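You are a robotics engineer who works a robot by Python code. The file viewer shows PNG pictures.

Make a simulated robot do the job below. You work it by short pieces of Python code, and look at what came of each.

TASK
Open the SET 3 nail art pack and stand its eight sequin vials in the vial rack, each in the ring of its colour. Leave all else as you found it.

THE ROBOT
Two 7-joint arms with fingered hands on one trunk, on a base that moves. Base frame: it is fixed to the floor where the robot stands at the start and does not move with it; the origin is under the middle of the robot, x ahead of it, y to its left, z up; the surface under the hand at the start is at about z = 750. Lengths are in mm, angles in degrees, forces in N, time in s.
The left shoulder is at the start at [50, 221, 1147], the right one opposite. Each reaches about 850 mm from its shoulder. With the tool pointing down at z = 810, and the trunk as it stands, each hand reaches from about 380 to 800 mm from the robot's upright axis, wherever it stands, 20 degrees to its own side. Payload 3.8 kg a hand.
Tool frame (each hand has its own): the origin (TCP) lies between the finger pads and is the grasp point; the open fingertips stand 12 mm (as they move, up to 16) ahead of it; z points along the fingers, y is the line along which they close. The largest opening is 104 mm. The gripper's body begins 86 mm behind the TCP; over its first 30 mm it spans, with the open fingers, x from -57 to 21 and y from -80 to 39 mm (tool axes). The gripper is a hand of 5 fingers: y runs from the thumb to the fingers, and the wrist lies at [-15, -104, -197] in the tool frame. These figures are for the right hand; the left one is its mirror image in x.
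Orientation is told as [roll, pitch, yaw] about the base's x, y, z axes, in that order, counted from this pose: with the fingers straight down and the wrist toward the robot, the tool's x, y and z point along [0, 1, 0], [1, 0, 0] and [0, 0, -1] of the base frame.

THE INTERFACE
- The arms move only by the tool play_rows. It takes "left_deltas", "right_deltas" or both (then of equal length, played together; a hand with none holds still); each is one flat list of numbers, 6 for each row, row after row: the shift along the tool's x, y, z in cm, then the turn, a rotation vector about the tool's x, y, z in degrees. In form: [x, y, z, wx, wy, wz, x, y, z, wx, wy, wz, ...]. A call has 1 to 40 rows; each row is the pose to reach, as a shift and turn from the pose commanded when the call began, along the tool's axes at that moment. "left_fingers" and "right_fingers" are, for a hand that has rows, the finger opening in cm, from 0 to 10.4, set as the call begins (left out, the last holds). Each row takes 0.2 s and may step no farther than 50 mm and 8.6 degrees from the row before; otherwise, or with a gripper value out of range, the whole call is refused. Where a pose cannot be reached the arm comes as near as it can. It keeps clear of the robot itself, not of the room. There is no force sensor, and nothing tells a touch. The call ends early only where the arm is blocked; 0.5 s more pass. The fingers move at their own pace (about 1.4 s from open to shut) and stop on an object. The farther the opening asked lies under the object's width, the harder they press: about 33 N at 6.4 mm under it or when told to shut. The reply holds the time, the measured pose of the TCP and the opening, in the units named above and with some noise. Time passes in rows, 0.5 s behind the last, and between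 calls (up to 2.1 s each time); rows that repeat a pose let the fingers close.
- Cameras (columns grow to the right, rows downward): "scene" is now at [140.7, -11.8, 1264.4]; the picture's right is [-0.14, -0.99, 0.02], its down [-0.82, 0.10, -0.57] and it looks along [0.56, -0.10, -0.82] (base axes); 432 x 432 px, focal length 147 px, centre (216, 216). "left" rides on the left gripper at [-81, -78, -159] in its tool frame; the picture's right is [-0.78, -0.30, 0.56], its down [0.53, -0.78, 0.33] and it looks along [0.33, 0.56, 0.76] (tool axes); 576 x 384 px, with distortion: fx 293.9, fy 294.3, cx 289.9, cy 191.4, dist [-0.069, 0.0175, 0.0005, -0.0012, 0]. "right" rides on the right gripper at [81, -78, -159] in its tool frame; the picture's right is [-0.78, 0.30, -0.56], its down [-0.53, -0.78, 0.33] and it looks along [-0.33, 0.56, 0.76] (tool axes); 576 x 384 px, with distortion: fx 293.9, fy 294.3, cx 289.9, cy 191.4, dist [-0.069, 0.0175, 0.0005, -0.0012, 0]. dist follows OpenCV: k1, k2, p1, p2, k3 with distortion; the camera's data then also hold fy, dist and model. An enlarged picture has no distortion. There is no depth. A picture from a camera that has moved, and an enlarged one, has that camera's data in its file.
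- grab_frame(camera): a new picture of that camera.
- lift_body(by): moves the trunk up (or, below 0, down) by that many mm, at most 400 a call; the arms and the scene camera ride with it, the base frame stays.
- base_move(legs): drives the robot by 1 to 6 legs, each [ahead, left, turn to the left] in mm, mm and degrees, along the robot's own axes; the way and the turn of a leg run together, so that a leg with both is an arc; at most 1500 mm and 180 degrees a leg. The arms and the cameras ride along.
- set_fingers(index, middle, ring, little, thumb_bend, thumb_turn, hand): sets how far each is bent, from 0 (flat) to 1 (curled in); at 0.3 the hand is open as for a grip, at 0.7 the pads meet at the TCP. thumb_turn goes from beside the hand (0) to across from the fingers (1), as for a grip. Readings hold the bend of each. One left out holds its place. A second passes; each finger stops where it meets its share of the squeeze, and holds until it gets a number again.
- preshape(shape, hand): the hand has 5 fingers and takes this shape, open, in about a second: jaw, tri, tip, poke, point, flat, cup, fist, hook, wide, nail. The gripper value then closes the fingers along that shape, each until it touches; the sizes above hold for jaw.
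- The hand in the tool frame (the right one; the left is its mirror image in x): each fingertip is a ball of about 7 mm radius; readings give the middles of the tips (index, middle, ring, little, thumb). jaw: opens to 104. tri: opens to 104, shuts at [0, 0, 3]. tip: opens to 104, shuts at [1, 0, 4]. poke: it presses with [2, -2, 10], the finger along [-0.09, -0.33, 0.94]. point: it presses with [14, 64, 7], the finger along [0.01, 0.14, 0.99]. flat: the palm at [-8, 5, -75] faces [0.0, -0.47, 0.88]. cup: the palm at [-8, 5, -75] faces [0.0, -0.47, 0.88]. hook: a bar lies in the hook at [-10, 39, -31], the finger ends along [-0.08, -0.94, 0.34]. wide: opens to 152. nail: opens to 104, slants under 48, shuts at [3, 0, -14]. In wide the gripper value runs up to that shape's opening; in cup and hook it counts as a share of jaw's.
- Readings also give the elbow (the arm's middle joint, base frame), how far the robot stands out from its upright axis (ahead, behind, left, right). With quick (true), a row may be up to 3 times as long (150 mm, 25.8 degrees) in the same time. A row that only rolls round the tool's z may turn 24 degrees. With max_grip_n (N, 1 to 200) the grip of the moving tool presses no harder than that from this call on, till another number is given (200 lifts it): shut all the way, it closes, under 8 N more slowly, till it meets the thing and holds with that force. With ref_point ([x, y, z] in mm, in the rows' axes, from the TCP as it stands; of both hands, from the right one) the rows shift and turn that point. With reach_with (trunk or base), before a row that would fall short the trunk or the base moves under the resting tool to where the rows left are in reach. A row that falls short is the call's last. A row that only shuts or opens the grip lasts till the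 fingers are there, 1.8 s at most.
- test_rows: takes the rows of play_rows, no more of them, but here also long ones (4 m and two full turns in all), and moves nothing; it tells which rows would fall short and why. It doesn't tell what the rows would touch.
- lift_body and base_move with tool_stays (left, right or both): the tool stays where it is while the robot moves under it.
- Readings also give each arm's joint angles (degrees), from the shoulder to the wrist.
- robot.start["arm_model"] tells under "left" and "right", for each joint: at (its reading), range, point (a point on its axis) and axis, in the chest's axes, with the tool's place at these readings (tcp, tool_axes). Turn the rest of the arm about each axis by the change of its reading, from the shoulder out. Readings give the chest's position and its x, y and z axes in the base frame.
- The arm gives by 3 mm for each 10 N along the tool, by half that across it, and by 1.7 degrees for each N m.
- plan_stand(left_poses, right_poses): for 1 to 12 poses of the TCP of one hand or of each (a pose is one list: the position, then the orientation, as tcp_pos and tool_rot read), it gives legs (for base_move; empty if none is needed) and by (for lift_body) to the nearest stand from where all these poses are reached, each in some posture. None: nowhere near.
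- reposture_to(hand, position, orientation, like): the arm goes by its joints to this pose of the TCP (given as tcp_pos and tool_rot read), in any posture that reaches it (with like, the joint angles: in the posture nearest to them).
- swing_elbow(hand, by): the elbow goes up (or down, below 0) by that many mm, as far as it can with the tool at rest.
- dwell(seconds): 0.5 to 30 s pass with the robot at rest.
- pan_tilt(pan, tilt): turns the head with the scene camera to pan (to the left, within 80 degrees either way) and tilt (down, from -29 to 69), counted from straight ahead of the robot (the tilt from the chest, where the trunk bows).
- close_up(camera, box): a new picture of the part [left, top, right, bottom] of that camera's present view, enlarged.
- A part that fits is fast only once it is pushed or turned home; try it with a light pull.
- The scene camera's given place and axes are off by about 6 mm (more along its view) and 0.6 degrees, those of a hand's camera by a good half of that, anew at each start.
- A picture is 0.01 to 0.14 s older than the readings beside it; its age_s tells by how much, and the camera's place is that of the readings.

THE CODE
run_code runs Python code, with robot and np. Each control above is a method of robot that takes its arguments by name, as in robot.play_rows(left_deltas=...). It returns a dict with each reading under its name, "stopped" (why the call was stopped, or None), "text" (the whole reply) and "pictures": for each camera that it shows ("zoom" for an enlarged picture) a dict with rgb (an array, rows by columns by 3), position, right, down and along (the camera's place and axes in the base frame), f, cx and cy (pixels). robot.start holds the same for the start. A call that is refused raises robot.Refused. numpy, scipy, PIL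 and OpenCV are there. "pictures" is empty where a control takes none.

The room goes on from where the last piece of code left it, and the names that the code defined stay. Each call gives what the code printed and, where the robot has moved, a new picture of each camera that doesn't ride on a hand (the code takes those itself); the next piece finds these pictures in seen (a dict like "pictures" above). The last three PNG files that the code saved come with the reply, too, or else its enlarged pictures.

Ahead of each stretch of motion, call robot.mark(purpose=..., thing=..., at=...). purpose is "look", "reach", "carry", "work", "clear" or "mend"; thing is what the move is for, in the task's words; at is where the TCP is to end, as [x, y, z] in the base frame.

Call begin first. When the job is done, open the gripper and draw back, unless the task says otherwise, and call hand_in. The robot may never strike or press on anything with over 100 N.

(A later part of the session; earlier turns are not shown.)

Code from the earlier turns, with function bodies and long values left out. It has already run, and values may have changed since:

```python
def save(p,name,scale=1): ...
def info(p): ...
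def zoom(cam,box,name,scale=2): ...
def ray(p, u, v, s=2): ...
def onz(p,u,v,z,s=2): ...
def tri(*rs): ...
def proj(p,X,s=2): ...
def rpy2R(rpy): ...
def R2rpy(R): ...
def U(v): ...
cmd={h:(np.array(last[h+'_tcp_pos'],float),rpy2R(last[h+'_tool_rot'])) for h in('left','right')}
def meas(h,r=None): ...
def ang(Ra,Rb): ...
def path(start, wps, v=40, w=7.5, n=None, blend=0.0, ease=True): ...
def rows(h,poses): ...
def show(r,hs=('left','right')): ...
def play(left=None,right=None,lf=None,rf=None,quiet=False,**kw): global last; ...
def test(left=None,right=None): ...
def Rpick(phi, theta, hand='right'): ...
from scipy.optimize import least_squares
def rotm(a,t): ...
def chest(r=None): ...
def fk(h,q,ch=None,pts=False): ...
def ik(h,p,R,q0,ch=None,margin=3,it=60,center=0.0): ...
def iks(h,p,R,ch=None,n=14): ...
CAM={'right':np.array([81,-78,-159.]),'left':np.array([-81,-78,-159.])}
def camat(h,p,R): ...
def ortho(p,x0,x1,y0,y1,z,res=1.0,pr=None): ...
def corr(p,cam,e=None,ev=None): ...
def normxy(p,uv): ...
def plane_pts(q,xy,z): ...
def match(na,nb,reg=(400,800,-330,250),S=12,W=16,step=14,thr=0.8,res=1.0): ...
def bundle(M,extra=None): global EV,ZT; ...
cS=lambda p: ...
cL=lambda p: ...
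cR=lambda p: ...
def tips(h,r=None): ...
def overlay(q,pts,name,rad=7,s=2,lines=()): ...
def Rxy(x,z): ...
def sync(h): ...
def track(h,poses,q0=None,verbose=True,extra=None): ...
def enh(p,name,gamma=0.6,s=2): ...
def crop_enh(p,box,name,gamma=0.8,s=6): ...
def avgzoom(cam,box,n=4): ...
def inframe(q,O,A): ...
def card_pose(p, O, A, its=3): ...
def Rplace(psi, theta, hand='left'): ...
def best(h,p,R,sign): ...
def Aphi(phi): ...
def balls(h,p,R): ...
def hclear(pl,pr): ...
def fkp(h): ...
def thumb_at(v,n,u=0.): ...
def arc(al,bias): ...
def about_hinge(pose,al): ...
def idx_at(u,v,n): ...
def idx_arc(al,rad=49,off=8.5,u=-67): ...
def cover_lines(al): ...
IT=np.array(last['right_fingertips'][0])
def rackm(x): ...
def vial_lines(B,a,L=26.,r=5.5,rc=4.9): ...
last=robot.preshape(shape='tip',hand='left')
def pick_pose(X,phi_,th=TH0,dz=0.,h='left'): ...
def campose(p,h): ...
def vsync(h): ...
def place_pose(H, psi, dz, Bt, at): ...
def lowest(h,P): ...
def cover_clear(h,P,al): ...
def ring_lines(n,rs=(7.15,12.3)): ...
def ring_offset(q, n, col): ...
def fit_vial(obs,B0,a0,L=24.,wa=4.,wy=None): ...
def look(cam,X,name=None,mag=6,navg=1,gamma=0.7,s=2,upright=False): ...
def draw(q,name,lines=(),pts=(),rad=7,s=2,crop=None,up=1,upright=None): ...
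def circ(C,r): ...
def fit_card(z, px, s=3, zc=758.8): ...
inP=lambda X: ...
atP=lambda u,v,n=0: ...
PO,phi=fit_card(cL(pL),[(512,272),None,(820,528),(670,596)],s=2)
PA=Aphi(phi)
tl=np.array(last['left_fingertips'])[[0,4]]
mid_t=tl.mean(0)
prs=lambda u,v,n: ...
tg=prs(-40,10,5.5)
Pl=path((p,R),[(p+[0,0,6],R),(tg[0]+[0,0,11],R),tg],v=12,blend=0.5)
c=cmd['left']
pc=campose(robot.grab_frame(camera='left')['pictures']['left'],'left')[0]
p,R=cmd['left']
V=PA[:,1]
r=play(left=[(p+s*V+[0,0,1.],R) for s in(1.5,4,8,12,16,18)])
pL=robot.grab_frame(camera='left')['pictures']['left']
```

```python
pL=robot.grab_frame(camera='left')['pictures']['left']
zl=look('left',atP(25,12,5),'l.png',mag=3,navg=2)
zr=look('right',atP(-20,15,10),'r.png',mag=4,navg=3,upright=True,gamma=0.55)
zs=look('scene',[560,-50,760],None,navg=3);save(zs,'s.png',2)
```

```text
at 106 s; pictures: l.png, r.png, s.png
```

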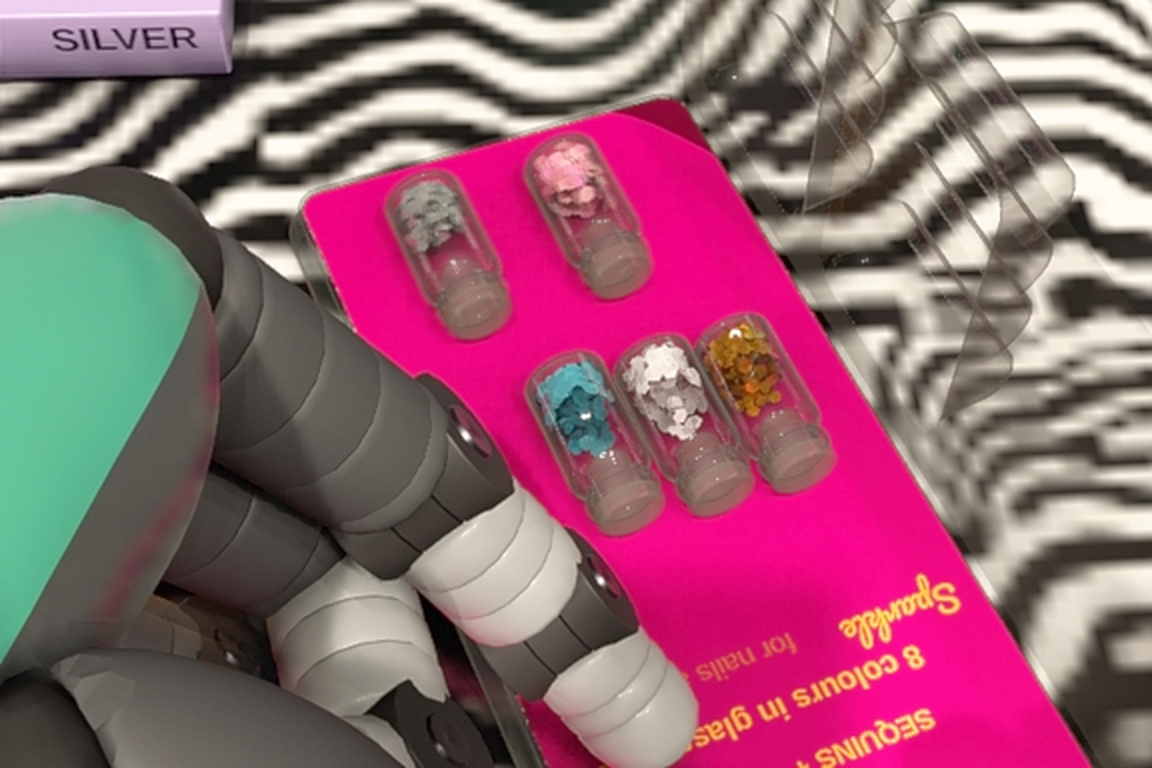

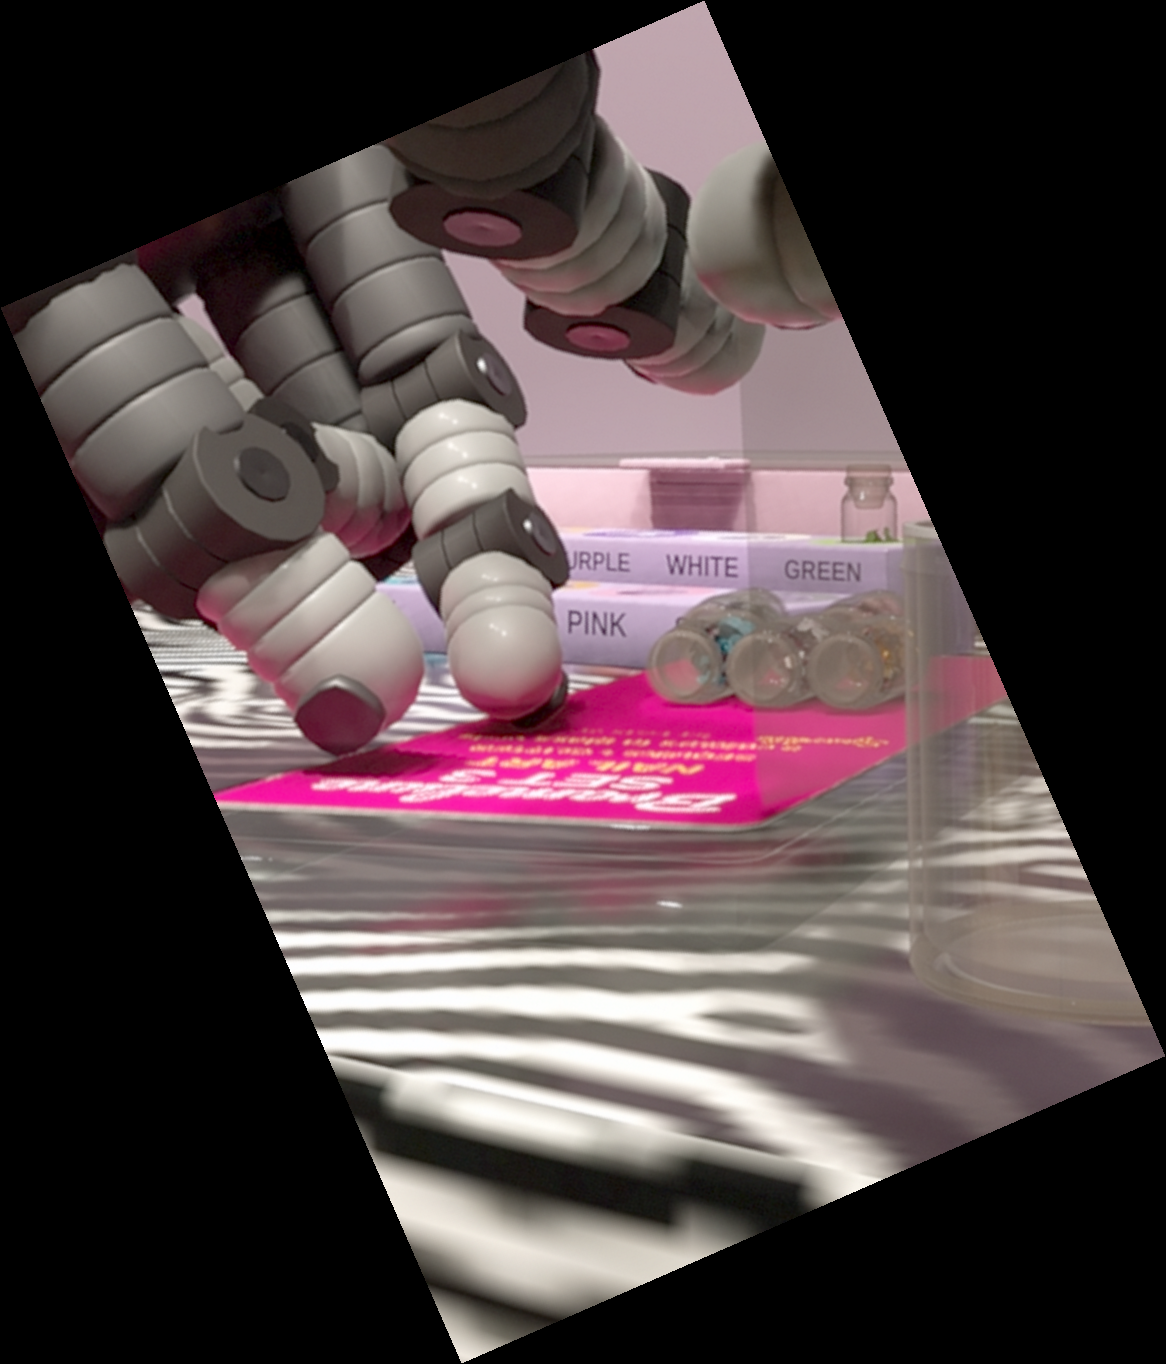

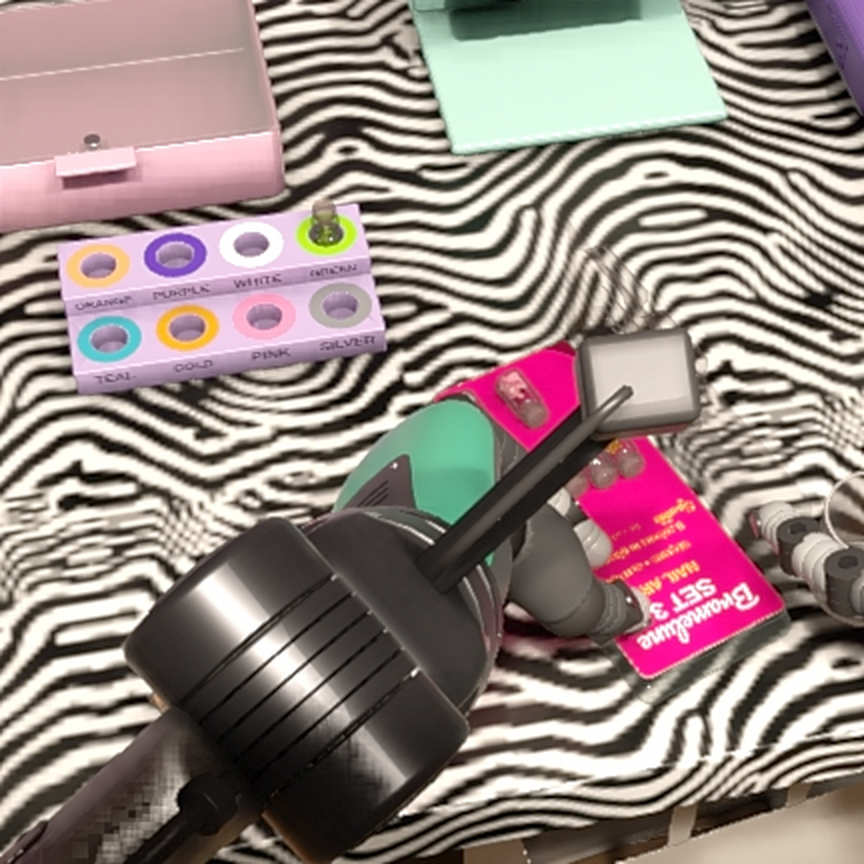

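```python
p,R=cmd['left']
robot.mark(purpose='mend',thing='SET 3 pack (let go of its tray)',at=list(map(float,p+[0,0,22])))
r=play(left=[(p+[0,0,z],R) for z in(8,16,22)])
pL=robot.grab_frame(camera='left')['pictures']['left'];save(pL,'l.png',2)
pR=robot.grab_frame(camera='right')['pictures']['right'];enh(pR,'r.png')
zs=look('scene',[520,30,760],None,mag=4,navg=1);save(zs,'s.png',3)
```

```text
t 107.1 stopped None
left [485.0, -95.2, 790.2] [-38.2, 4.4, 16.7] gap 14.5 q [28.8, 14.2, -52.5, 104.9, 0.4, -64.5, 90.2] err [0.7 2.1 0.1] 0.3
at 107 s; pictures: scene, l.png, r.png, s.png
```

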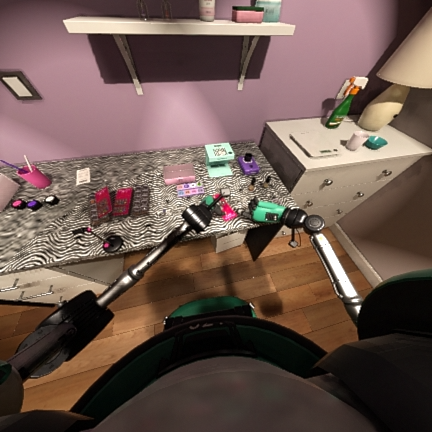

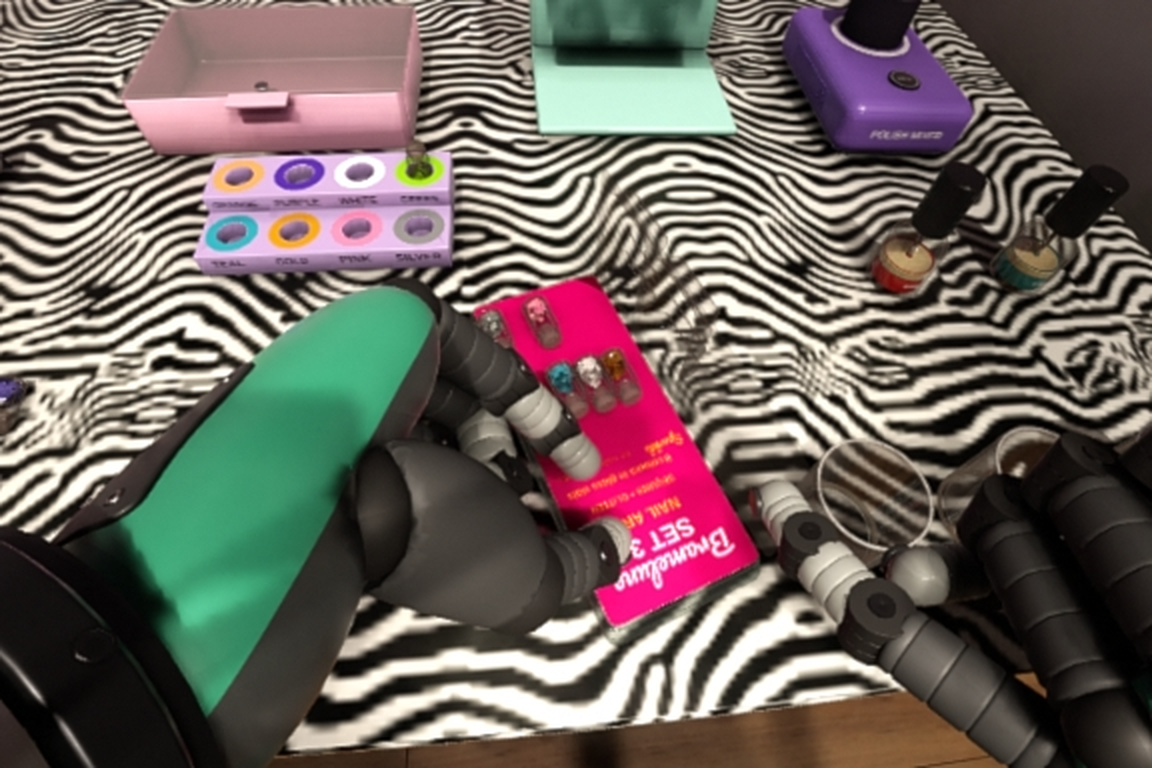

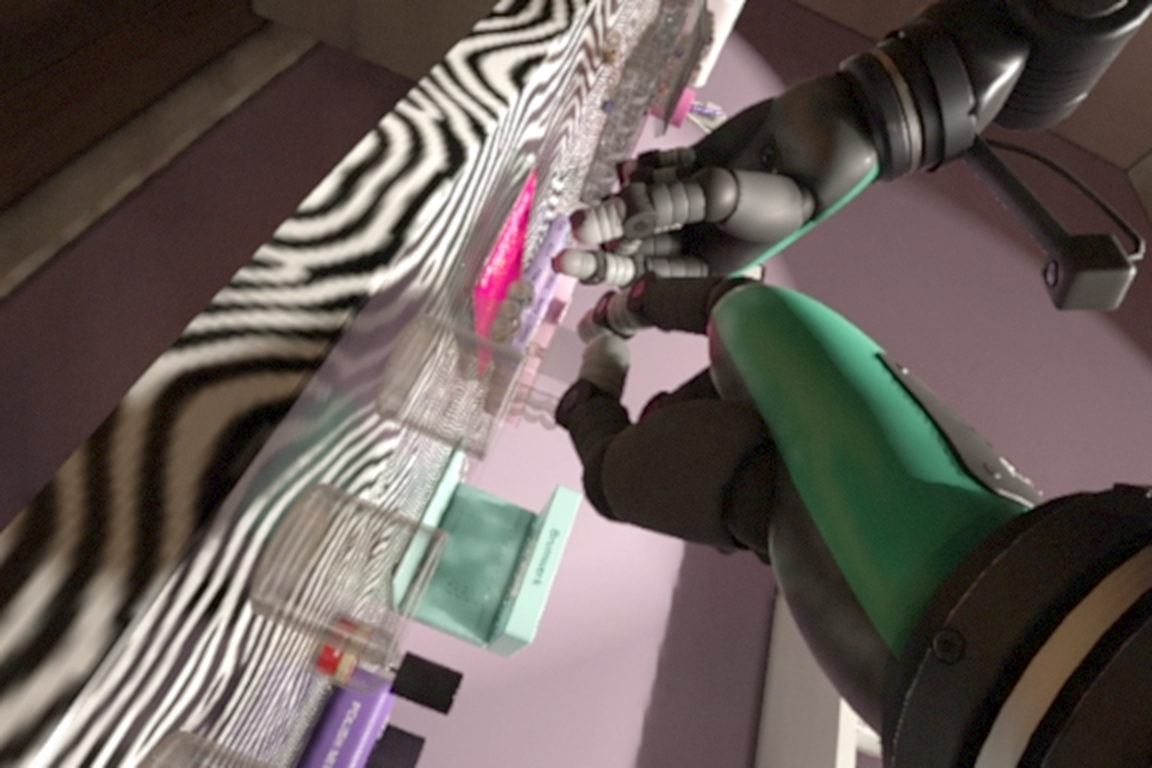

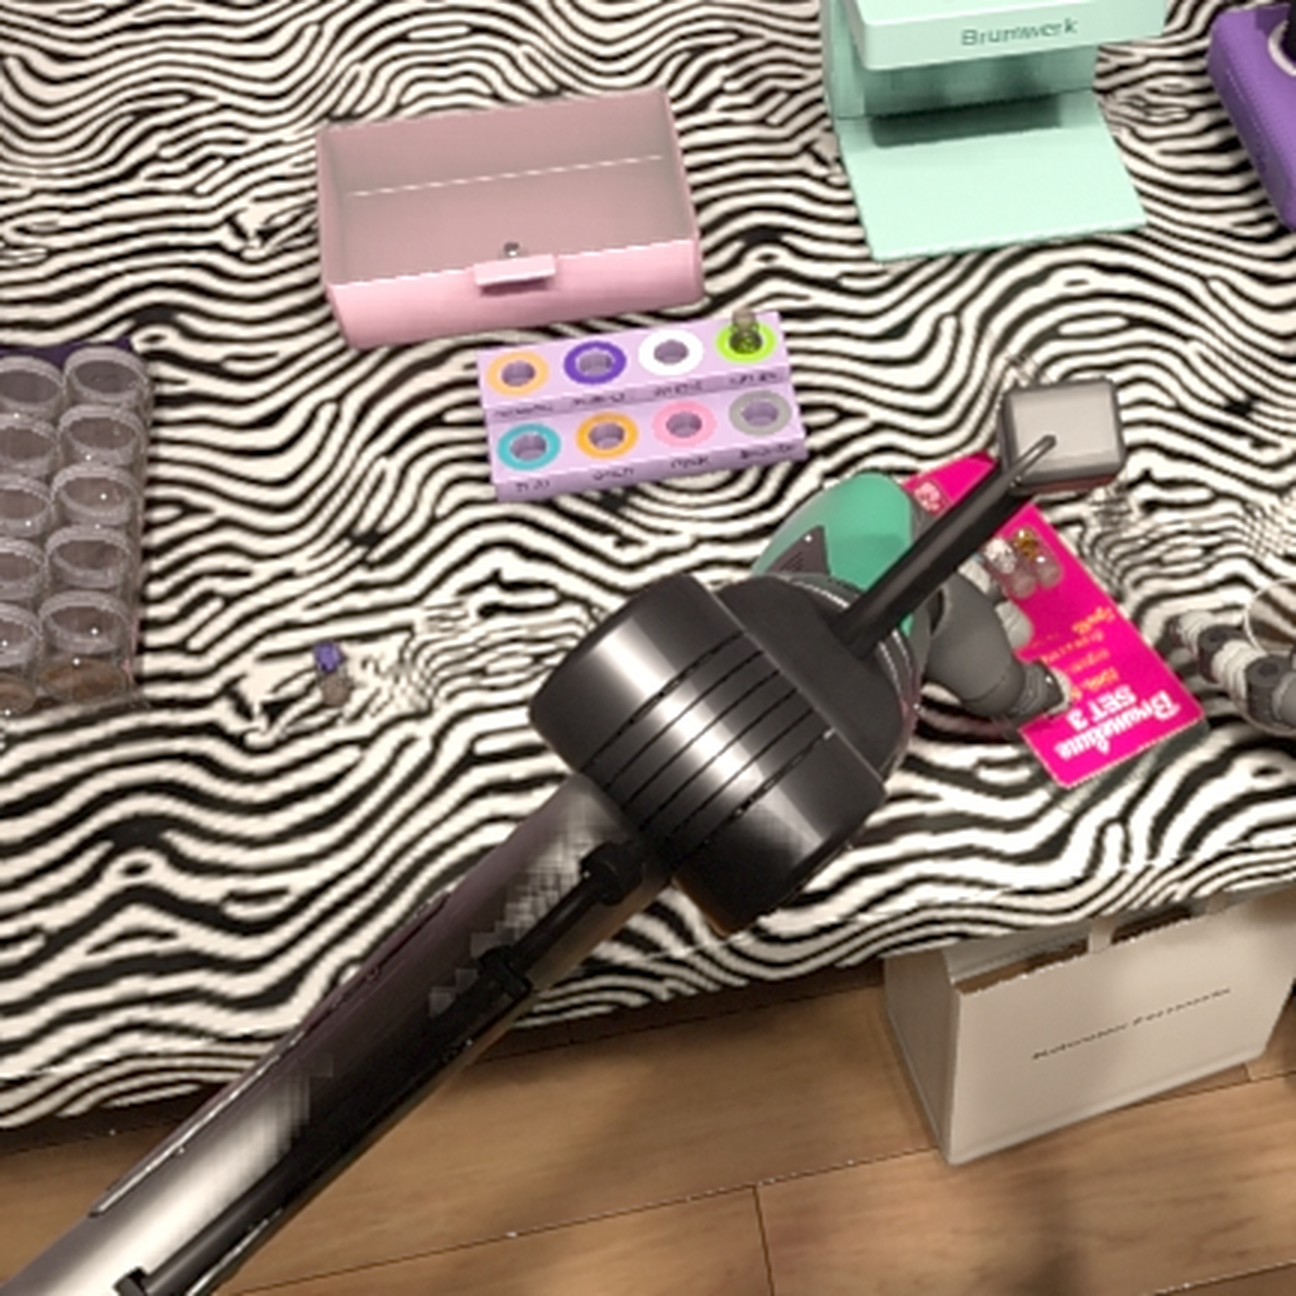

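```python
zr=look('right',[490,70,755],'r.png',mag=4,navg=4,upright=True,gamma=0.6)
zl=look('left',atP(25,12,5),'l.png',mag=3,navg=2)
zs=look('scene',[470,110,750],None,mag=6,navg=2);save(zs,'s.png',2)
```

```text
at 107 s; pictures: r.png, l.png, s.png
```

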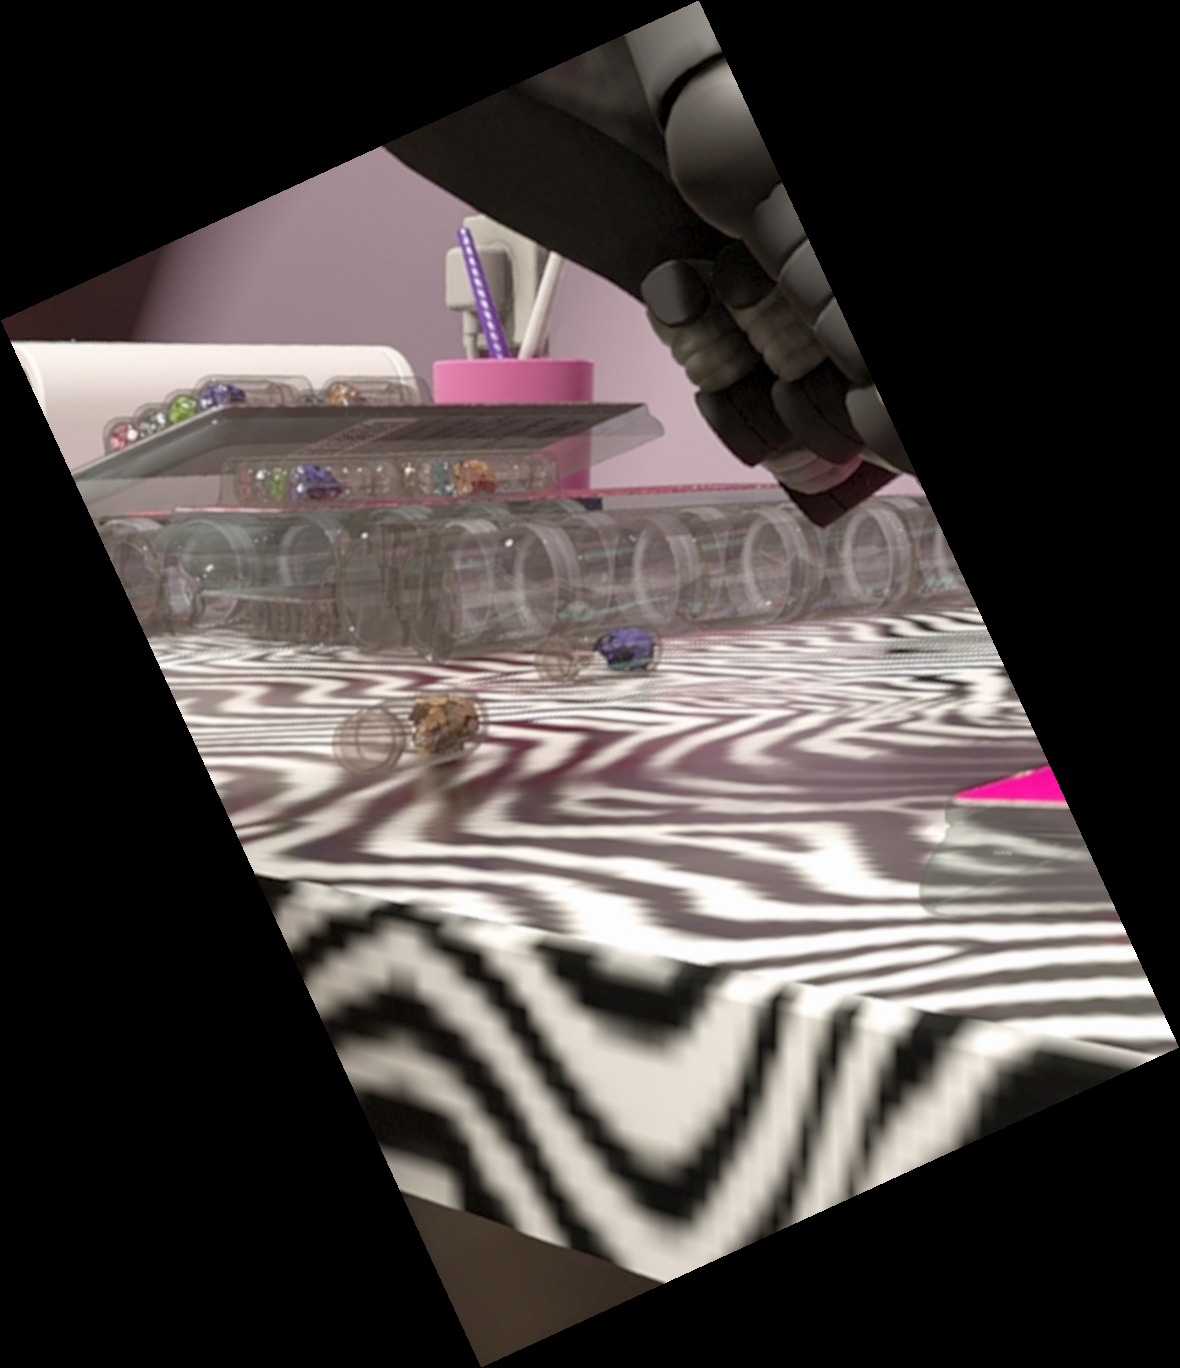

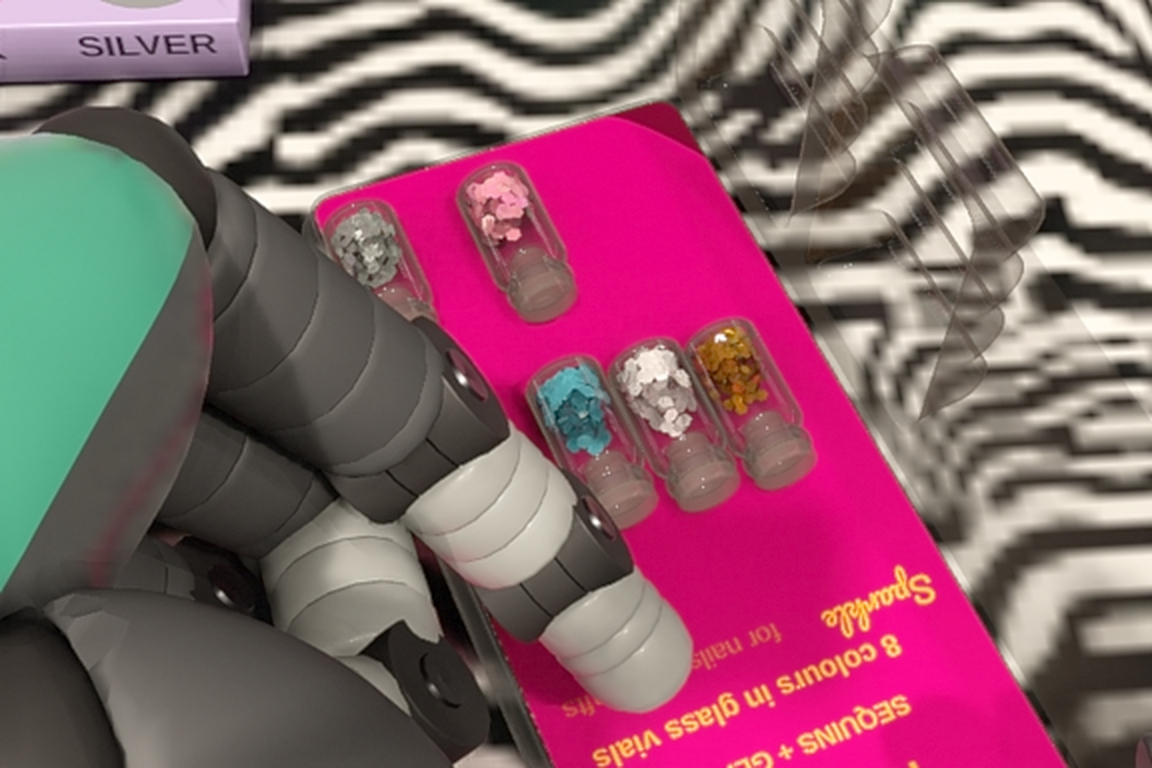

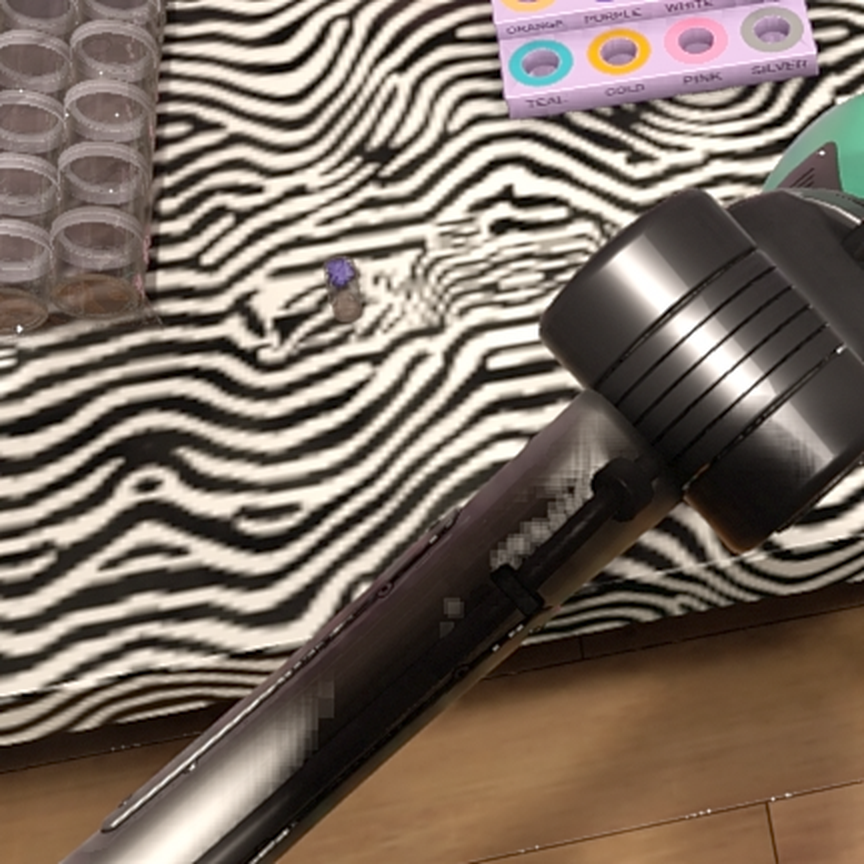

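```python
ZC=760.5
pL=robot.grab_frame(camera='left')['pictures']['left'];q=cL(pL)
PO,phi=fit_card(q,[None,(593,275),(763,563),(611,628)],s=2,zc=ZC);PA=Aphi(phi)
vsync('right');pr,Rr=cmd['right'];qt=inframe(q,pr,Rr)
def onplane(q,u,v,ax,val,s=2):
    o,d=ray(q,u,v,s);return o+d*(val-o[ax])/d[ax]
for nm,(u,v),xx in(('tip',(778,502),14.4),('DIP',(803,533),5),('PIP',(882,604),3),('mid',(1000,700),10),('thumb',(915,573),-3)):
    print(nm,onplane(qt,u,v,0,xx).round(1))
print(last['right_fingertips'],inP(tips('right')).round(1))
for zz in(785,790,795):
    W=np.array([onz(q,u,v,zz)[:2] for u,v in((815,492),(935,505),(866,438),(885,555),(830,455),(920,465))])
    o=least_squares(lambda x:np.linalg.norm(W-x[:2],axis=1)-x[2],[484,-192,20]);print(zz,o.x.round(1),inP([*o.x[:2],zz]).round(1))
zl=look('left',[484,-185,775],'l.png',mag=4,navg=2)
zr=look('right',[484,-192,785],None,mag=4,navg=3)
draw(zr,'r.png',[circ([484,-192,z],20) for z in(749,790)],upright=[484,-192,785])
```

```text
[ 528.2 -104.8   23.1] [ 0.6 -0.3  0.8  0.3 -1.4  0.1]
tip [14.4 61.2  0.6]
DIP [  5.   63.7 -17.8]
PIP [  3.   54.4 -41.1]
mid [ 10.   35.  -63.2]
thumb [ -3.   46.3 -37.8]
[[14.4, 62.2, -0.2], [-10.2, -7.1, -58.3], [-25.0, -8.0, -63.4], [-36.5, -9.9, -66.8], [16.7, 31.8, -26.7]] [[ -66.2  -22.2   48.8]
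 [-131.4  -74.    91.8]
 [-131.5  -74.9  107.4]
 [-131.4  -76.8  119.4]
 [ -99.9  -43.3   55.7]]
785 [ 488.1 -198.3   21.6] [[-73.5 -70.2  24.5]]
790 [ 486.1 -195.1   21.1] [[-74.1 -66.6  29.5]]
795 [ 484.2 -192.    20.5] [[-74.7 -62.9  34.5]]
at 107 s; pictures: l.png, r.png
```

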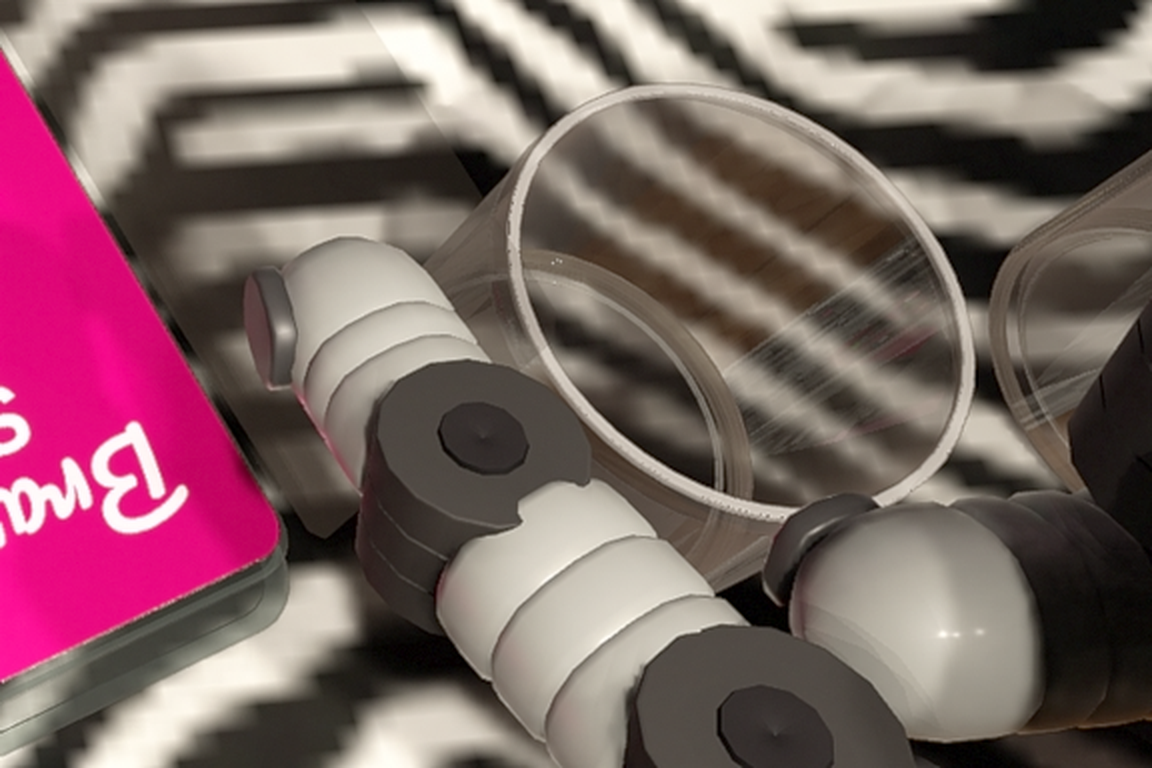

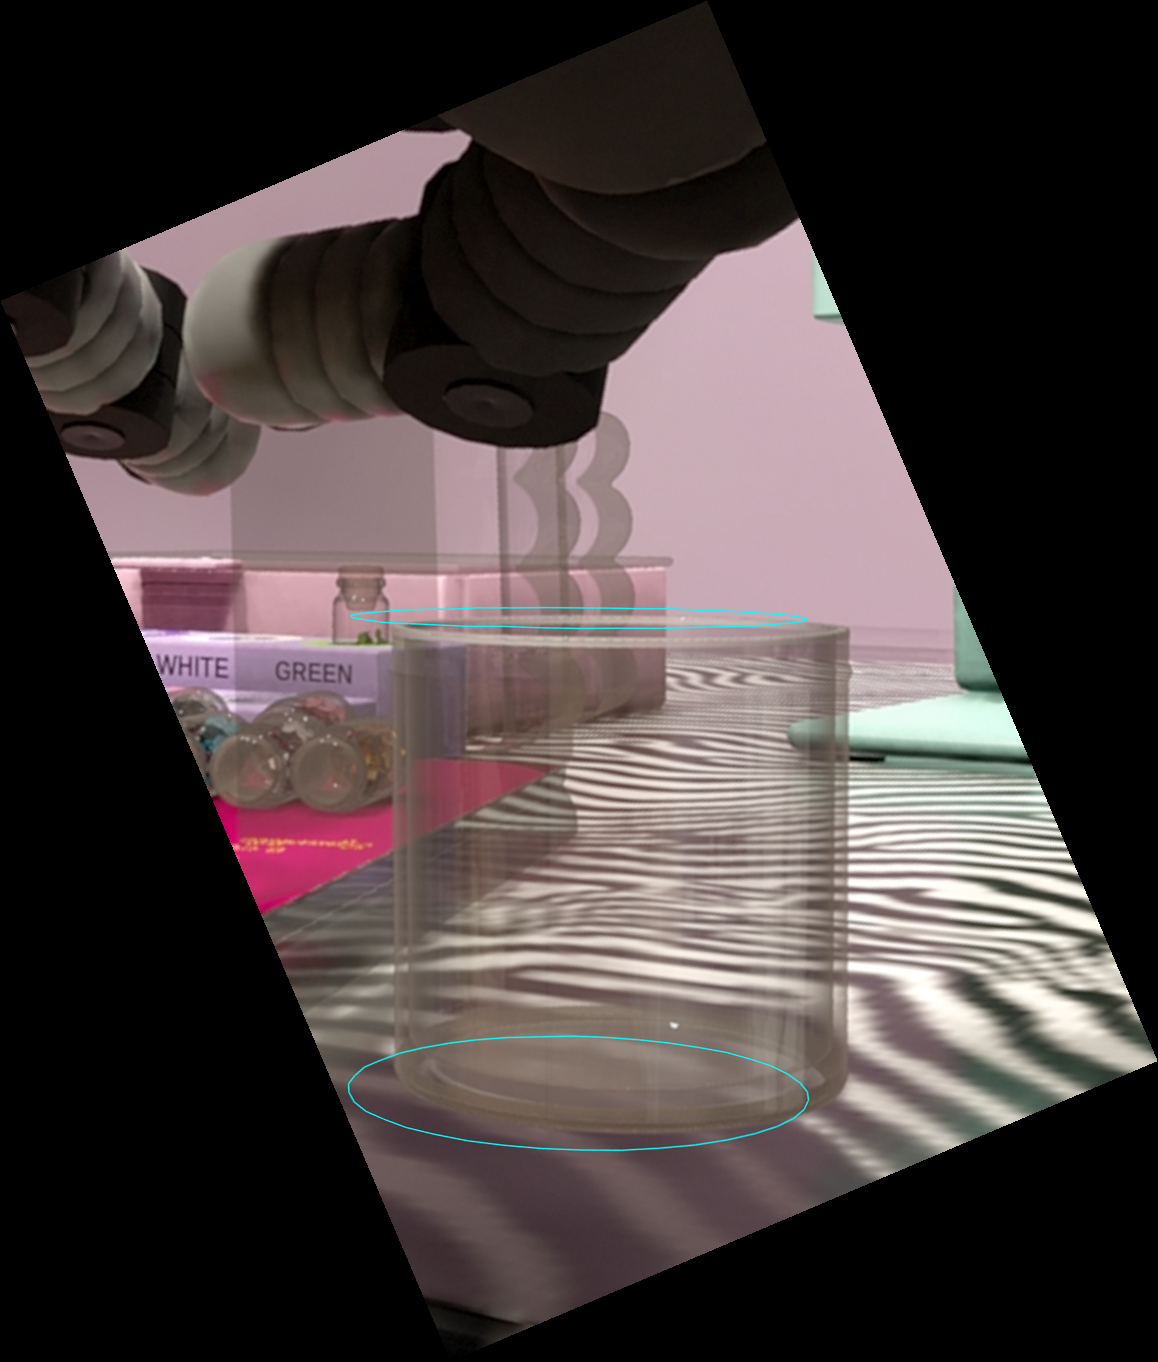

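```python
CUP=np.array([486.5,-195.5]);CUPS=[(CUP,21,790)]
W=np.array([onz(q,u,v,789)[:2] for u,v in((993,470),(1030,428),(1003,440))]);print(W.round())
PB=[((14.4,62.2,-0.2),7.3),((14,61,-9),7.8),((13.5,60,-19),10),((13,56,-30),9),((12,51,-42),11),((11,38,-60),10),((10,25,-78),13),((16.7,31.8,-26.7),8),((18,12,-32),12),((15,-15,-50),14),((8,-35,-70),22),((-10,25,-40),12),((-26,25,-45),12),((-42,20,-50),12),((-15,10,-85),28),((-15,-45,-125),40),((-15,-71,-153),42),((-15,-104,-197),50),((85,-85,-168),30),((45,-80,-160),18)]
def pballs(p,R): return p+np.array([b[0] for b in PB])@R.T,np.array([b[1] for b in PB])
def cupclear(c,r_):
    d=np.maximum(np.linalg.norm(c[:,:2]-CUP,axis=1)-21,0);dz=np.maximum(c[:,2]-790,0);D=np.hypot(d,dz)-r_;return int(D.min()),int(D.argmin())
def covclear(c,r_,al,O=None,A=None):
    O=PO if O is None else O;A=PA if A is None else A
    x=(c-O)@A;a=np.radians(al);t=(x[:,1]+30.5)*np.cos(a)+x[:,2]*np.sin(a);nn=(x[:,1]+30.5)*np.sin(a)-x[:,2]*np.cos(a)
    D=np.sqrt(np.maximum(abs(x[:,0])-74,0)**2+(t-np.clip(t,0,61))**2+nn**2)-r_;return int(D.min()),int(D.argmin())
for roll,pitch,yaw in((-60,0,95),(-55,0,80),(-55,0,70),(-50,0,60),(-55,10,70),(-50,0,75)):
    R=rpy2R([roll,pitch,yaw]);o=[]
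    for s in(0,50):
        O=PO+PA[:,1]*s;p=O+PA@[-63,-6,7]-R@IT;c,r_=pballs(p,R)
        qq_,e,a,J=ik('right',p,R,np.array(last['right_joint angles']),center=0.05)
        o.append((qq_.round().tolist(),round(e,1),'elb',J[3].round().tolist(),'cup',cupclear(c,r_),'cov',[covclear(c,r_,al,O) for al in((88,) if s==0 else(120,150,170))],'low',(c[1:,2]-r_[1:]).round()[[0,1,6,7,17]].tolist()))
    print((roll,pitch,yaw),'cam',(p+R@CAM['right']).round());[print('   ',x) for x in o]
```

```text
[[ 495. -243.]
 [ 513. -265.]
 [ 508. -252.]]
(-60, 0, 95) cam [ 295. -244.  789.]
    ([-8.0, 27.0, 1.0, 113.0, -103.0, 45.0, 53.0], np.float64(0.0), 'elb', [5.0, -356.0, 891.0], 'cup', (6, 8), 'cov', [(7, 12)], 'low', [764.0, 768.0, 771.0, 768.0, 760.0])
    ([-11.0, 25.0, -4.0, 119.0, -113.0, 42.0, 59.0], np.float64(0.0), 'elb', [-9.0, -342.0, 886.0], 'cup', (39, 9), 'cov', [(16, 7), (18, 0), (18, 0)], 'low', [764.0, 768.0, 771.0, 768.0, 760.0])
(-55, 0, 80) cam [ 263. -198.  804.]
    ([-14.0, 19.0, 1.0, 122.0, -130.0, 43.0, 77.0], np.float64(0.0), 'elb', [-24.0, -316.0, 880.0], 'cup', (19, 8), 'cov', [(9, 12)], 'low', [765.0, 769.0, 773.0, 771.0, 776.0])
    ([-17.0, 11.0, -3.0, 126.0, -140.0, 44.0, 79.0], np.float64(0.0), 'elb', [-43.0, -276.0, 874.0], 'cup', (60, 9), 'cov', [(18, 0), (18, 0), (18, 0)], 'low', [765.0, 769.0, 773.0, 771.0, 776.0])
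(-55, 0, 70) cam [ 247. -163.  804.]
    ([-17.0, 5.0, 2.0, 126.0, -146.0, 43.0, 82.0], np.float64(0.0), 'elb', [-48.0, -247.0, 872.0], 'cup', (27, 11), 'cov', [(13, 12)], 'low', [765.0, 769.0, 773.0, 771.0, 776.0])
    ([-22.0, -3.0, -4.0, 129.0, -155.0, 42.0, 80.0], np.float64(0.0), 'elb', [-68.0, -205.0, 879.0], 'cup', (70, 11), 'cov', [(18, 0), (18, 0), (18, 0)], 'low', [765.0, 769.0, 773.0, 771.0, 776.0])
(-50, 0, 60) cam [ 241. -128.  819.]
    ([-18.0, -14.0, 4.0, 129.0, -161.0, 50.0, 82.0], np.float64(0.0), 'elb', [-46.0, -151.0, 879.0], 'cup', (30, 11), 'cov', [(13, 12)], 'low', [766.0, 770.0, 775.0, 773.0, 791.0])
    ([-25.0, -20.0, -1.0, 131.0, -161.0, 45.0, 75.0], np.float64(7.2), 'elb', [-73.0, -120.0, 900.0], 'cup', (73, 12), 'cov', [(18, 0), (18, 0), (18, 0)], 'low', [766.0, 770.0, 775.0, 773.0, 791.0])
(-55, 10, 70) cam [ 250. -155.  828.]
    ([-14.0, -14.0, 5.0, 129.0, -161.0, 57.0, 67.0], np.float64(0.2), 'elb', [-28.0, -150.0, 873.0], 'cup', (29, 8), 'cov', [(11, 12)], 'low', [765.0, 769.0, 778.0, 779.0, 801.0])
    ([-21.0, -20.0, 0.0, 131.0, -161.0, 53.0, 62.0], np.float64(8.5), 'elb', [-56.0, -121.0, 893.0], 'cup', (71, 8), 'cov', [(18, 0), (18, 0), (18, 0)], 'low', [765.0, 769.0, 778.0, 779.0, 801.0])
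(-50, 0, 75) cam [ 258. -182.  819.]
    ([-13.0, 15.0, 1.0, 124.0, -140.0, 48.0, 87.0], np.float64(0.0), 'elb', [-23.0, -297.0, 873.0], 'cup', (22, 11), 'cov', [(7, 12)], 'low', [766.0, 770.0, 775.0, 773.0, 791.0])
    ([-16.0, 7.0, -4.0, 128.0, -149.0, 49.0, 88.0], np.float64(0.0), 'elb', [-41.0, -257.0, 871.0], 'cup', (64, 8), 'cov', [(18, 0), (18, 0), (18, 0)], 'low', [766.0, 770.0, 775.0, 773.0, 791.0])
at 107 s; pictures: none, as the robot has not moved
```

```python
vsync('left');vsync('right')
Rpin=rpy2R([-52,0,80]);pin=lambda n,s=0:(atP(-63,-5+s,n)-Rpin@IT,Rpin)
RLf=cmd['left'][1];LI=np.array([0,14.2,5.3])
def lidx(al,s=0,off=8.5,rad=48,u=-8):
    a=np.radians(al);return (atP(u,s-30.5+rad*np.cos(a)+off*np.sin(a),rad*np.sin(a)-off*np.cos(a))-RLf@LI,RLf)
def both(pl,pr):
    a,ra=balls('left',*pl);b,rb=pballs(*pr);D=np.linalg.norm(a[:,None]-b[None],axis=2)-ra[:,None]-rb[None];i,j=np.unravel_index(D.argmin(),D.shape);return int(D.min()),int(i),int(j)
pr,Rr=cmd['right'];V=PA[:,1]
Pr=path((pr,Rr),[(pr+9*V-6*PA[:,0],Rr),pin(22),pin(11)],v=14,w=5,blend=0.6,n=9)
Pl=path(cmd['left'],[(lidx(88)[0]+25*V,RLf),lidx(88,off=12)],v=14,blend=0.6,n=9)
for a,b in zip(Pl,Pr):
    c,r_=pballs(*b);print(inP(b[0]+b[1]@IT).round(),cupclear(c,r_),covclear(c,r_,88),inP(a[0]+a[1]@LI).round(),both(a,b))
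for al,s in((100,10),(112,20),(125,36),(138,48),(156,48)):
    c,r_=pballs(*pin(7,s));print(al,both(lidx(al,s),pin(7,s)),covclear(c,r_,al,PO+s*V),inP(lidx(al,s)[0]+RLf@LI).round())
test(left=Pl+[lidx(156,48)],right=Pr+[pin(5),pin(5,48)])
```

```text
[[-69. -18.  48.]] (20, 8) (3, 0) [[-22.  20.  27.]] (33, 3, 0)
[[-71. -13.  46.]] (23, 8) (8, 0) [[-19.  17.  31.]] (27, 3, 0)
[[-70. -11.  42.]] (22, 8) (11, 0) [[-15.  13.  36.]] (23, 3, 0)
[[-68.  -9.  38.]] (21, 8) (12, 0) [[-12.   9.  41.]] (21, 3, 0)
[[-67.  -8.  33.]] (21, 8) (14, 0) [[-10.   5.  45.]] (22, 3, 0)
[[-65.  -7.  28.]] (20, 8) (15, 0) [[-8. -1. 47.]] (22, 4, 2)
[[-64.  -5.  23.]] (20, 8) (12, 11) [[-8. -8. 48.]] (21, 4, 2)
[[-63.  -5.  16.]] (19, 8) (11, 11) [[ -8. -14.  48.]] (25, 4, 2)
[[-63.  -5.  11.]] (19, 8) (8, 12) [[ -8. -17.  48.]] (29, 4, 2)
100 (24, 4, 12) (9, 12) [[ -8. -20.  49.]]
112 (18, 5, 13) (18, 12) [[ -8. -21.  48.]]
125 (12, 5, 13) (19, 0) [[ -8. -15.  44.]]
138 (8, 5, 13) (19, 0) [[ -8. -12.  38.]]
156 (1, 6, 13) (19, 0) [[ -8. -23.  27.]]
every row is in reach
left fingertips at the last pose, as now bent (base frame): [[530.0, -129.0, 788.0], [503.0, -96.0, 824.0], [495.0, -80.0, 822.0], [490.0, -68.0, 820.0], [500.0, -137.0, 791.0]]
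right fingertips at the last pose, as now bent (base frame): [[454.0, -91.0, 764.0], [412.0, -153.0, 819.0], [417.0, -156.0, 834.0], [421.0, -157.0, 846.0], [426.0, -117.0, 779.0]]
at 107 s; pictures: scene
```

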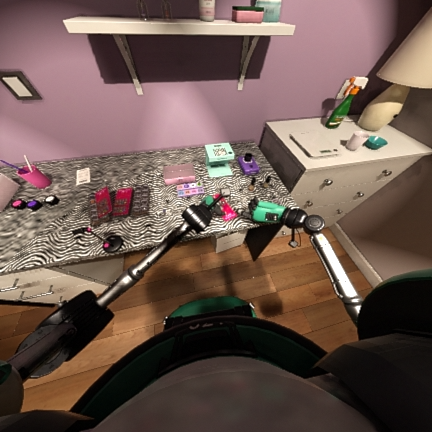

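```python
lidx.__defaults__=(0,8.5,48,31)
Pl=path(cmd['left'],[(lidx(88)[0]+28*V-8*PA[:,0],RLf),lidx(88,off=12)],v=14,blend=0.6,n=9)
print([both(a,b)[0] for a,b in zip(Pl,Pr)],[both(lidx(al,s),pin(7,s))[0] for al,s in((112,20),(138,48),(156,48))])
robot.mark(purpose='reach',thing='SET 3 pack (pin its header, fold the cover back)',at=list(map(float,Pr[-1][0])))
r=play(left=Pl,right=Pr)
pL=robot.grab_frame(camera='left')['pictures']['left'];save(pL,'l.png',2)
zr=look('right',atP(-50,-5,20),'r.png',mag=3,navg=3,upright=True,gamma=0.55)
vsync('right');print(inP(cmd['right'][0]+cmd['right'][1]@IT).round(1),r['right_fingertips'][0])
```

```text
[35, 32, 32, 36, 43, 47, 49, 54, 58] [51, 43, 38]
t 109.5 stopped None
left [549.5, -110.1, 812.1] [-38.3, 4.3, 16.5] gap 15.3 q [38.3, 8.1, -50.2, 92.6, 6.3, -62.9, 86.1] err [ 0.4 -1.1 -1.2] 0.1
right [470.5, -198.4, 782.2] [-51.8, 0.1, 80.0] gap 96.0 q [-11.6, 15.6, 3.1, 122.8, -132.2, 50.1, 79.2] err [ 0.2 -1.5 -0.5] 0.2
[[-64.4  -7.2  10. ]] [14.4, 62.2, -0.2]
at 109 s; pictures: scene, l.png, r.png
```

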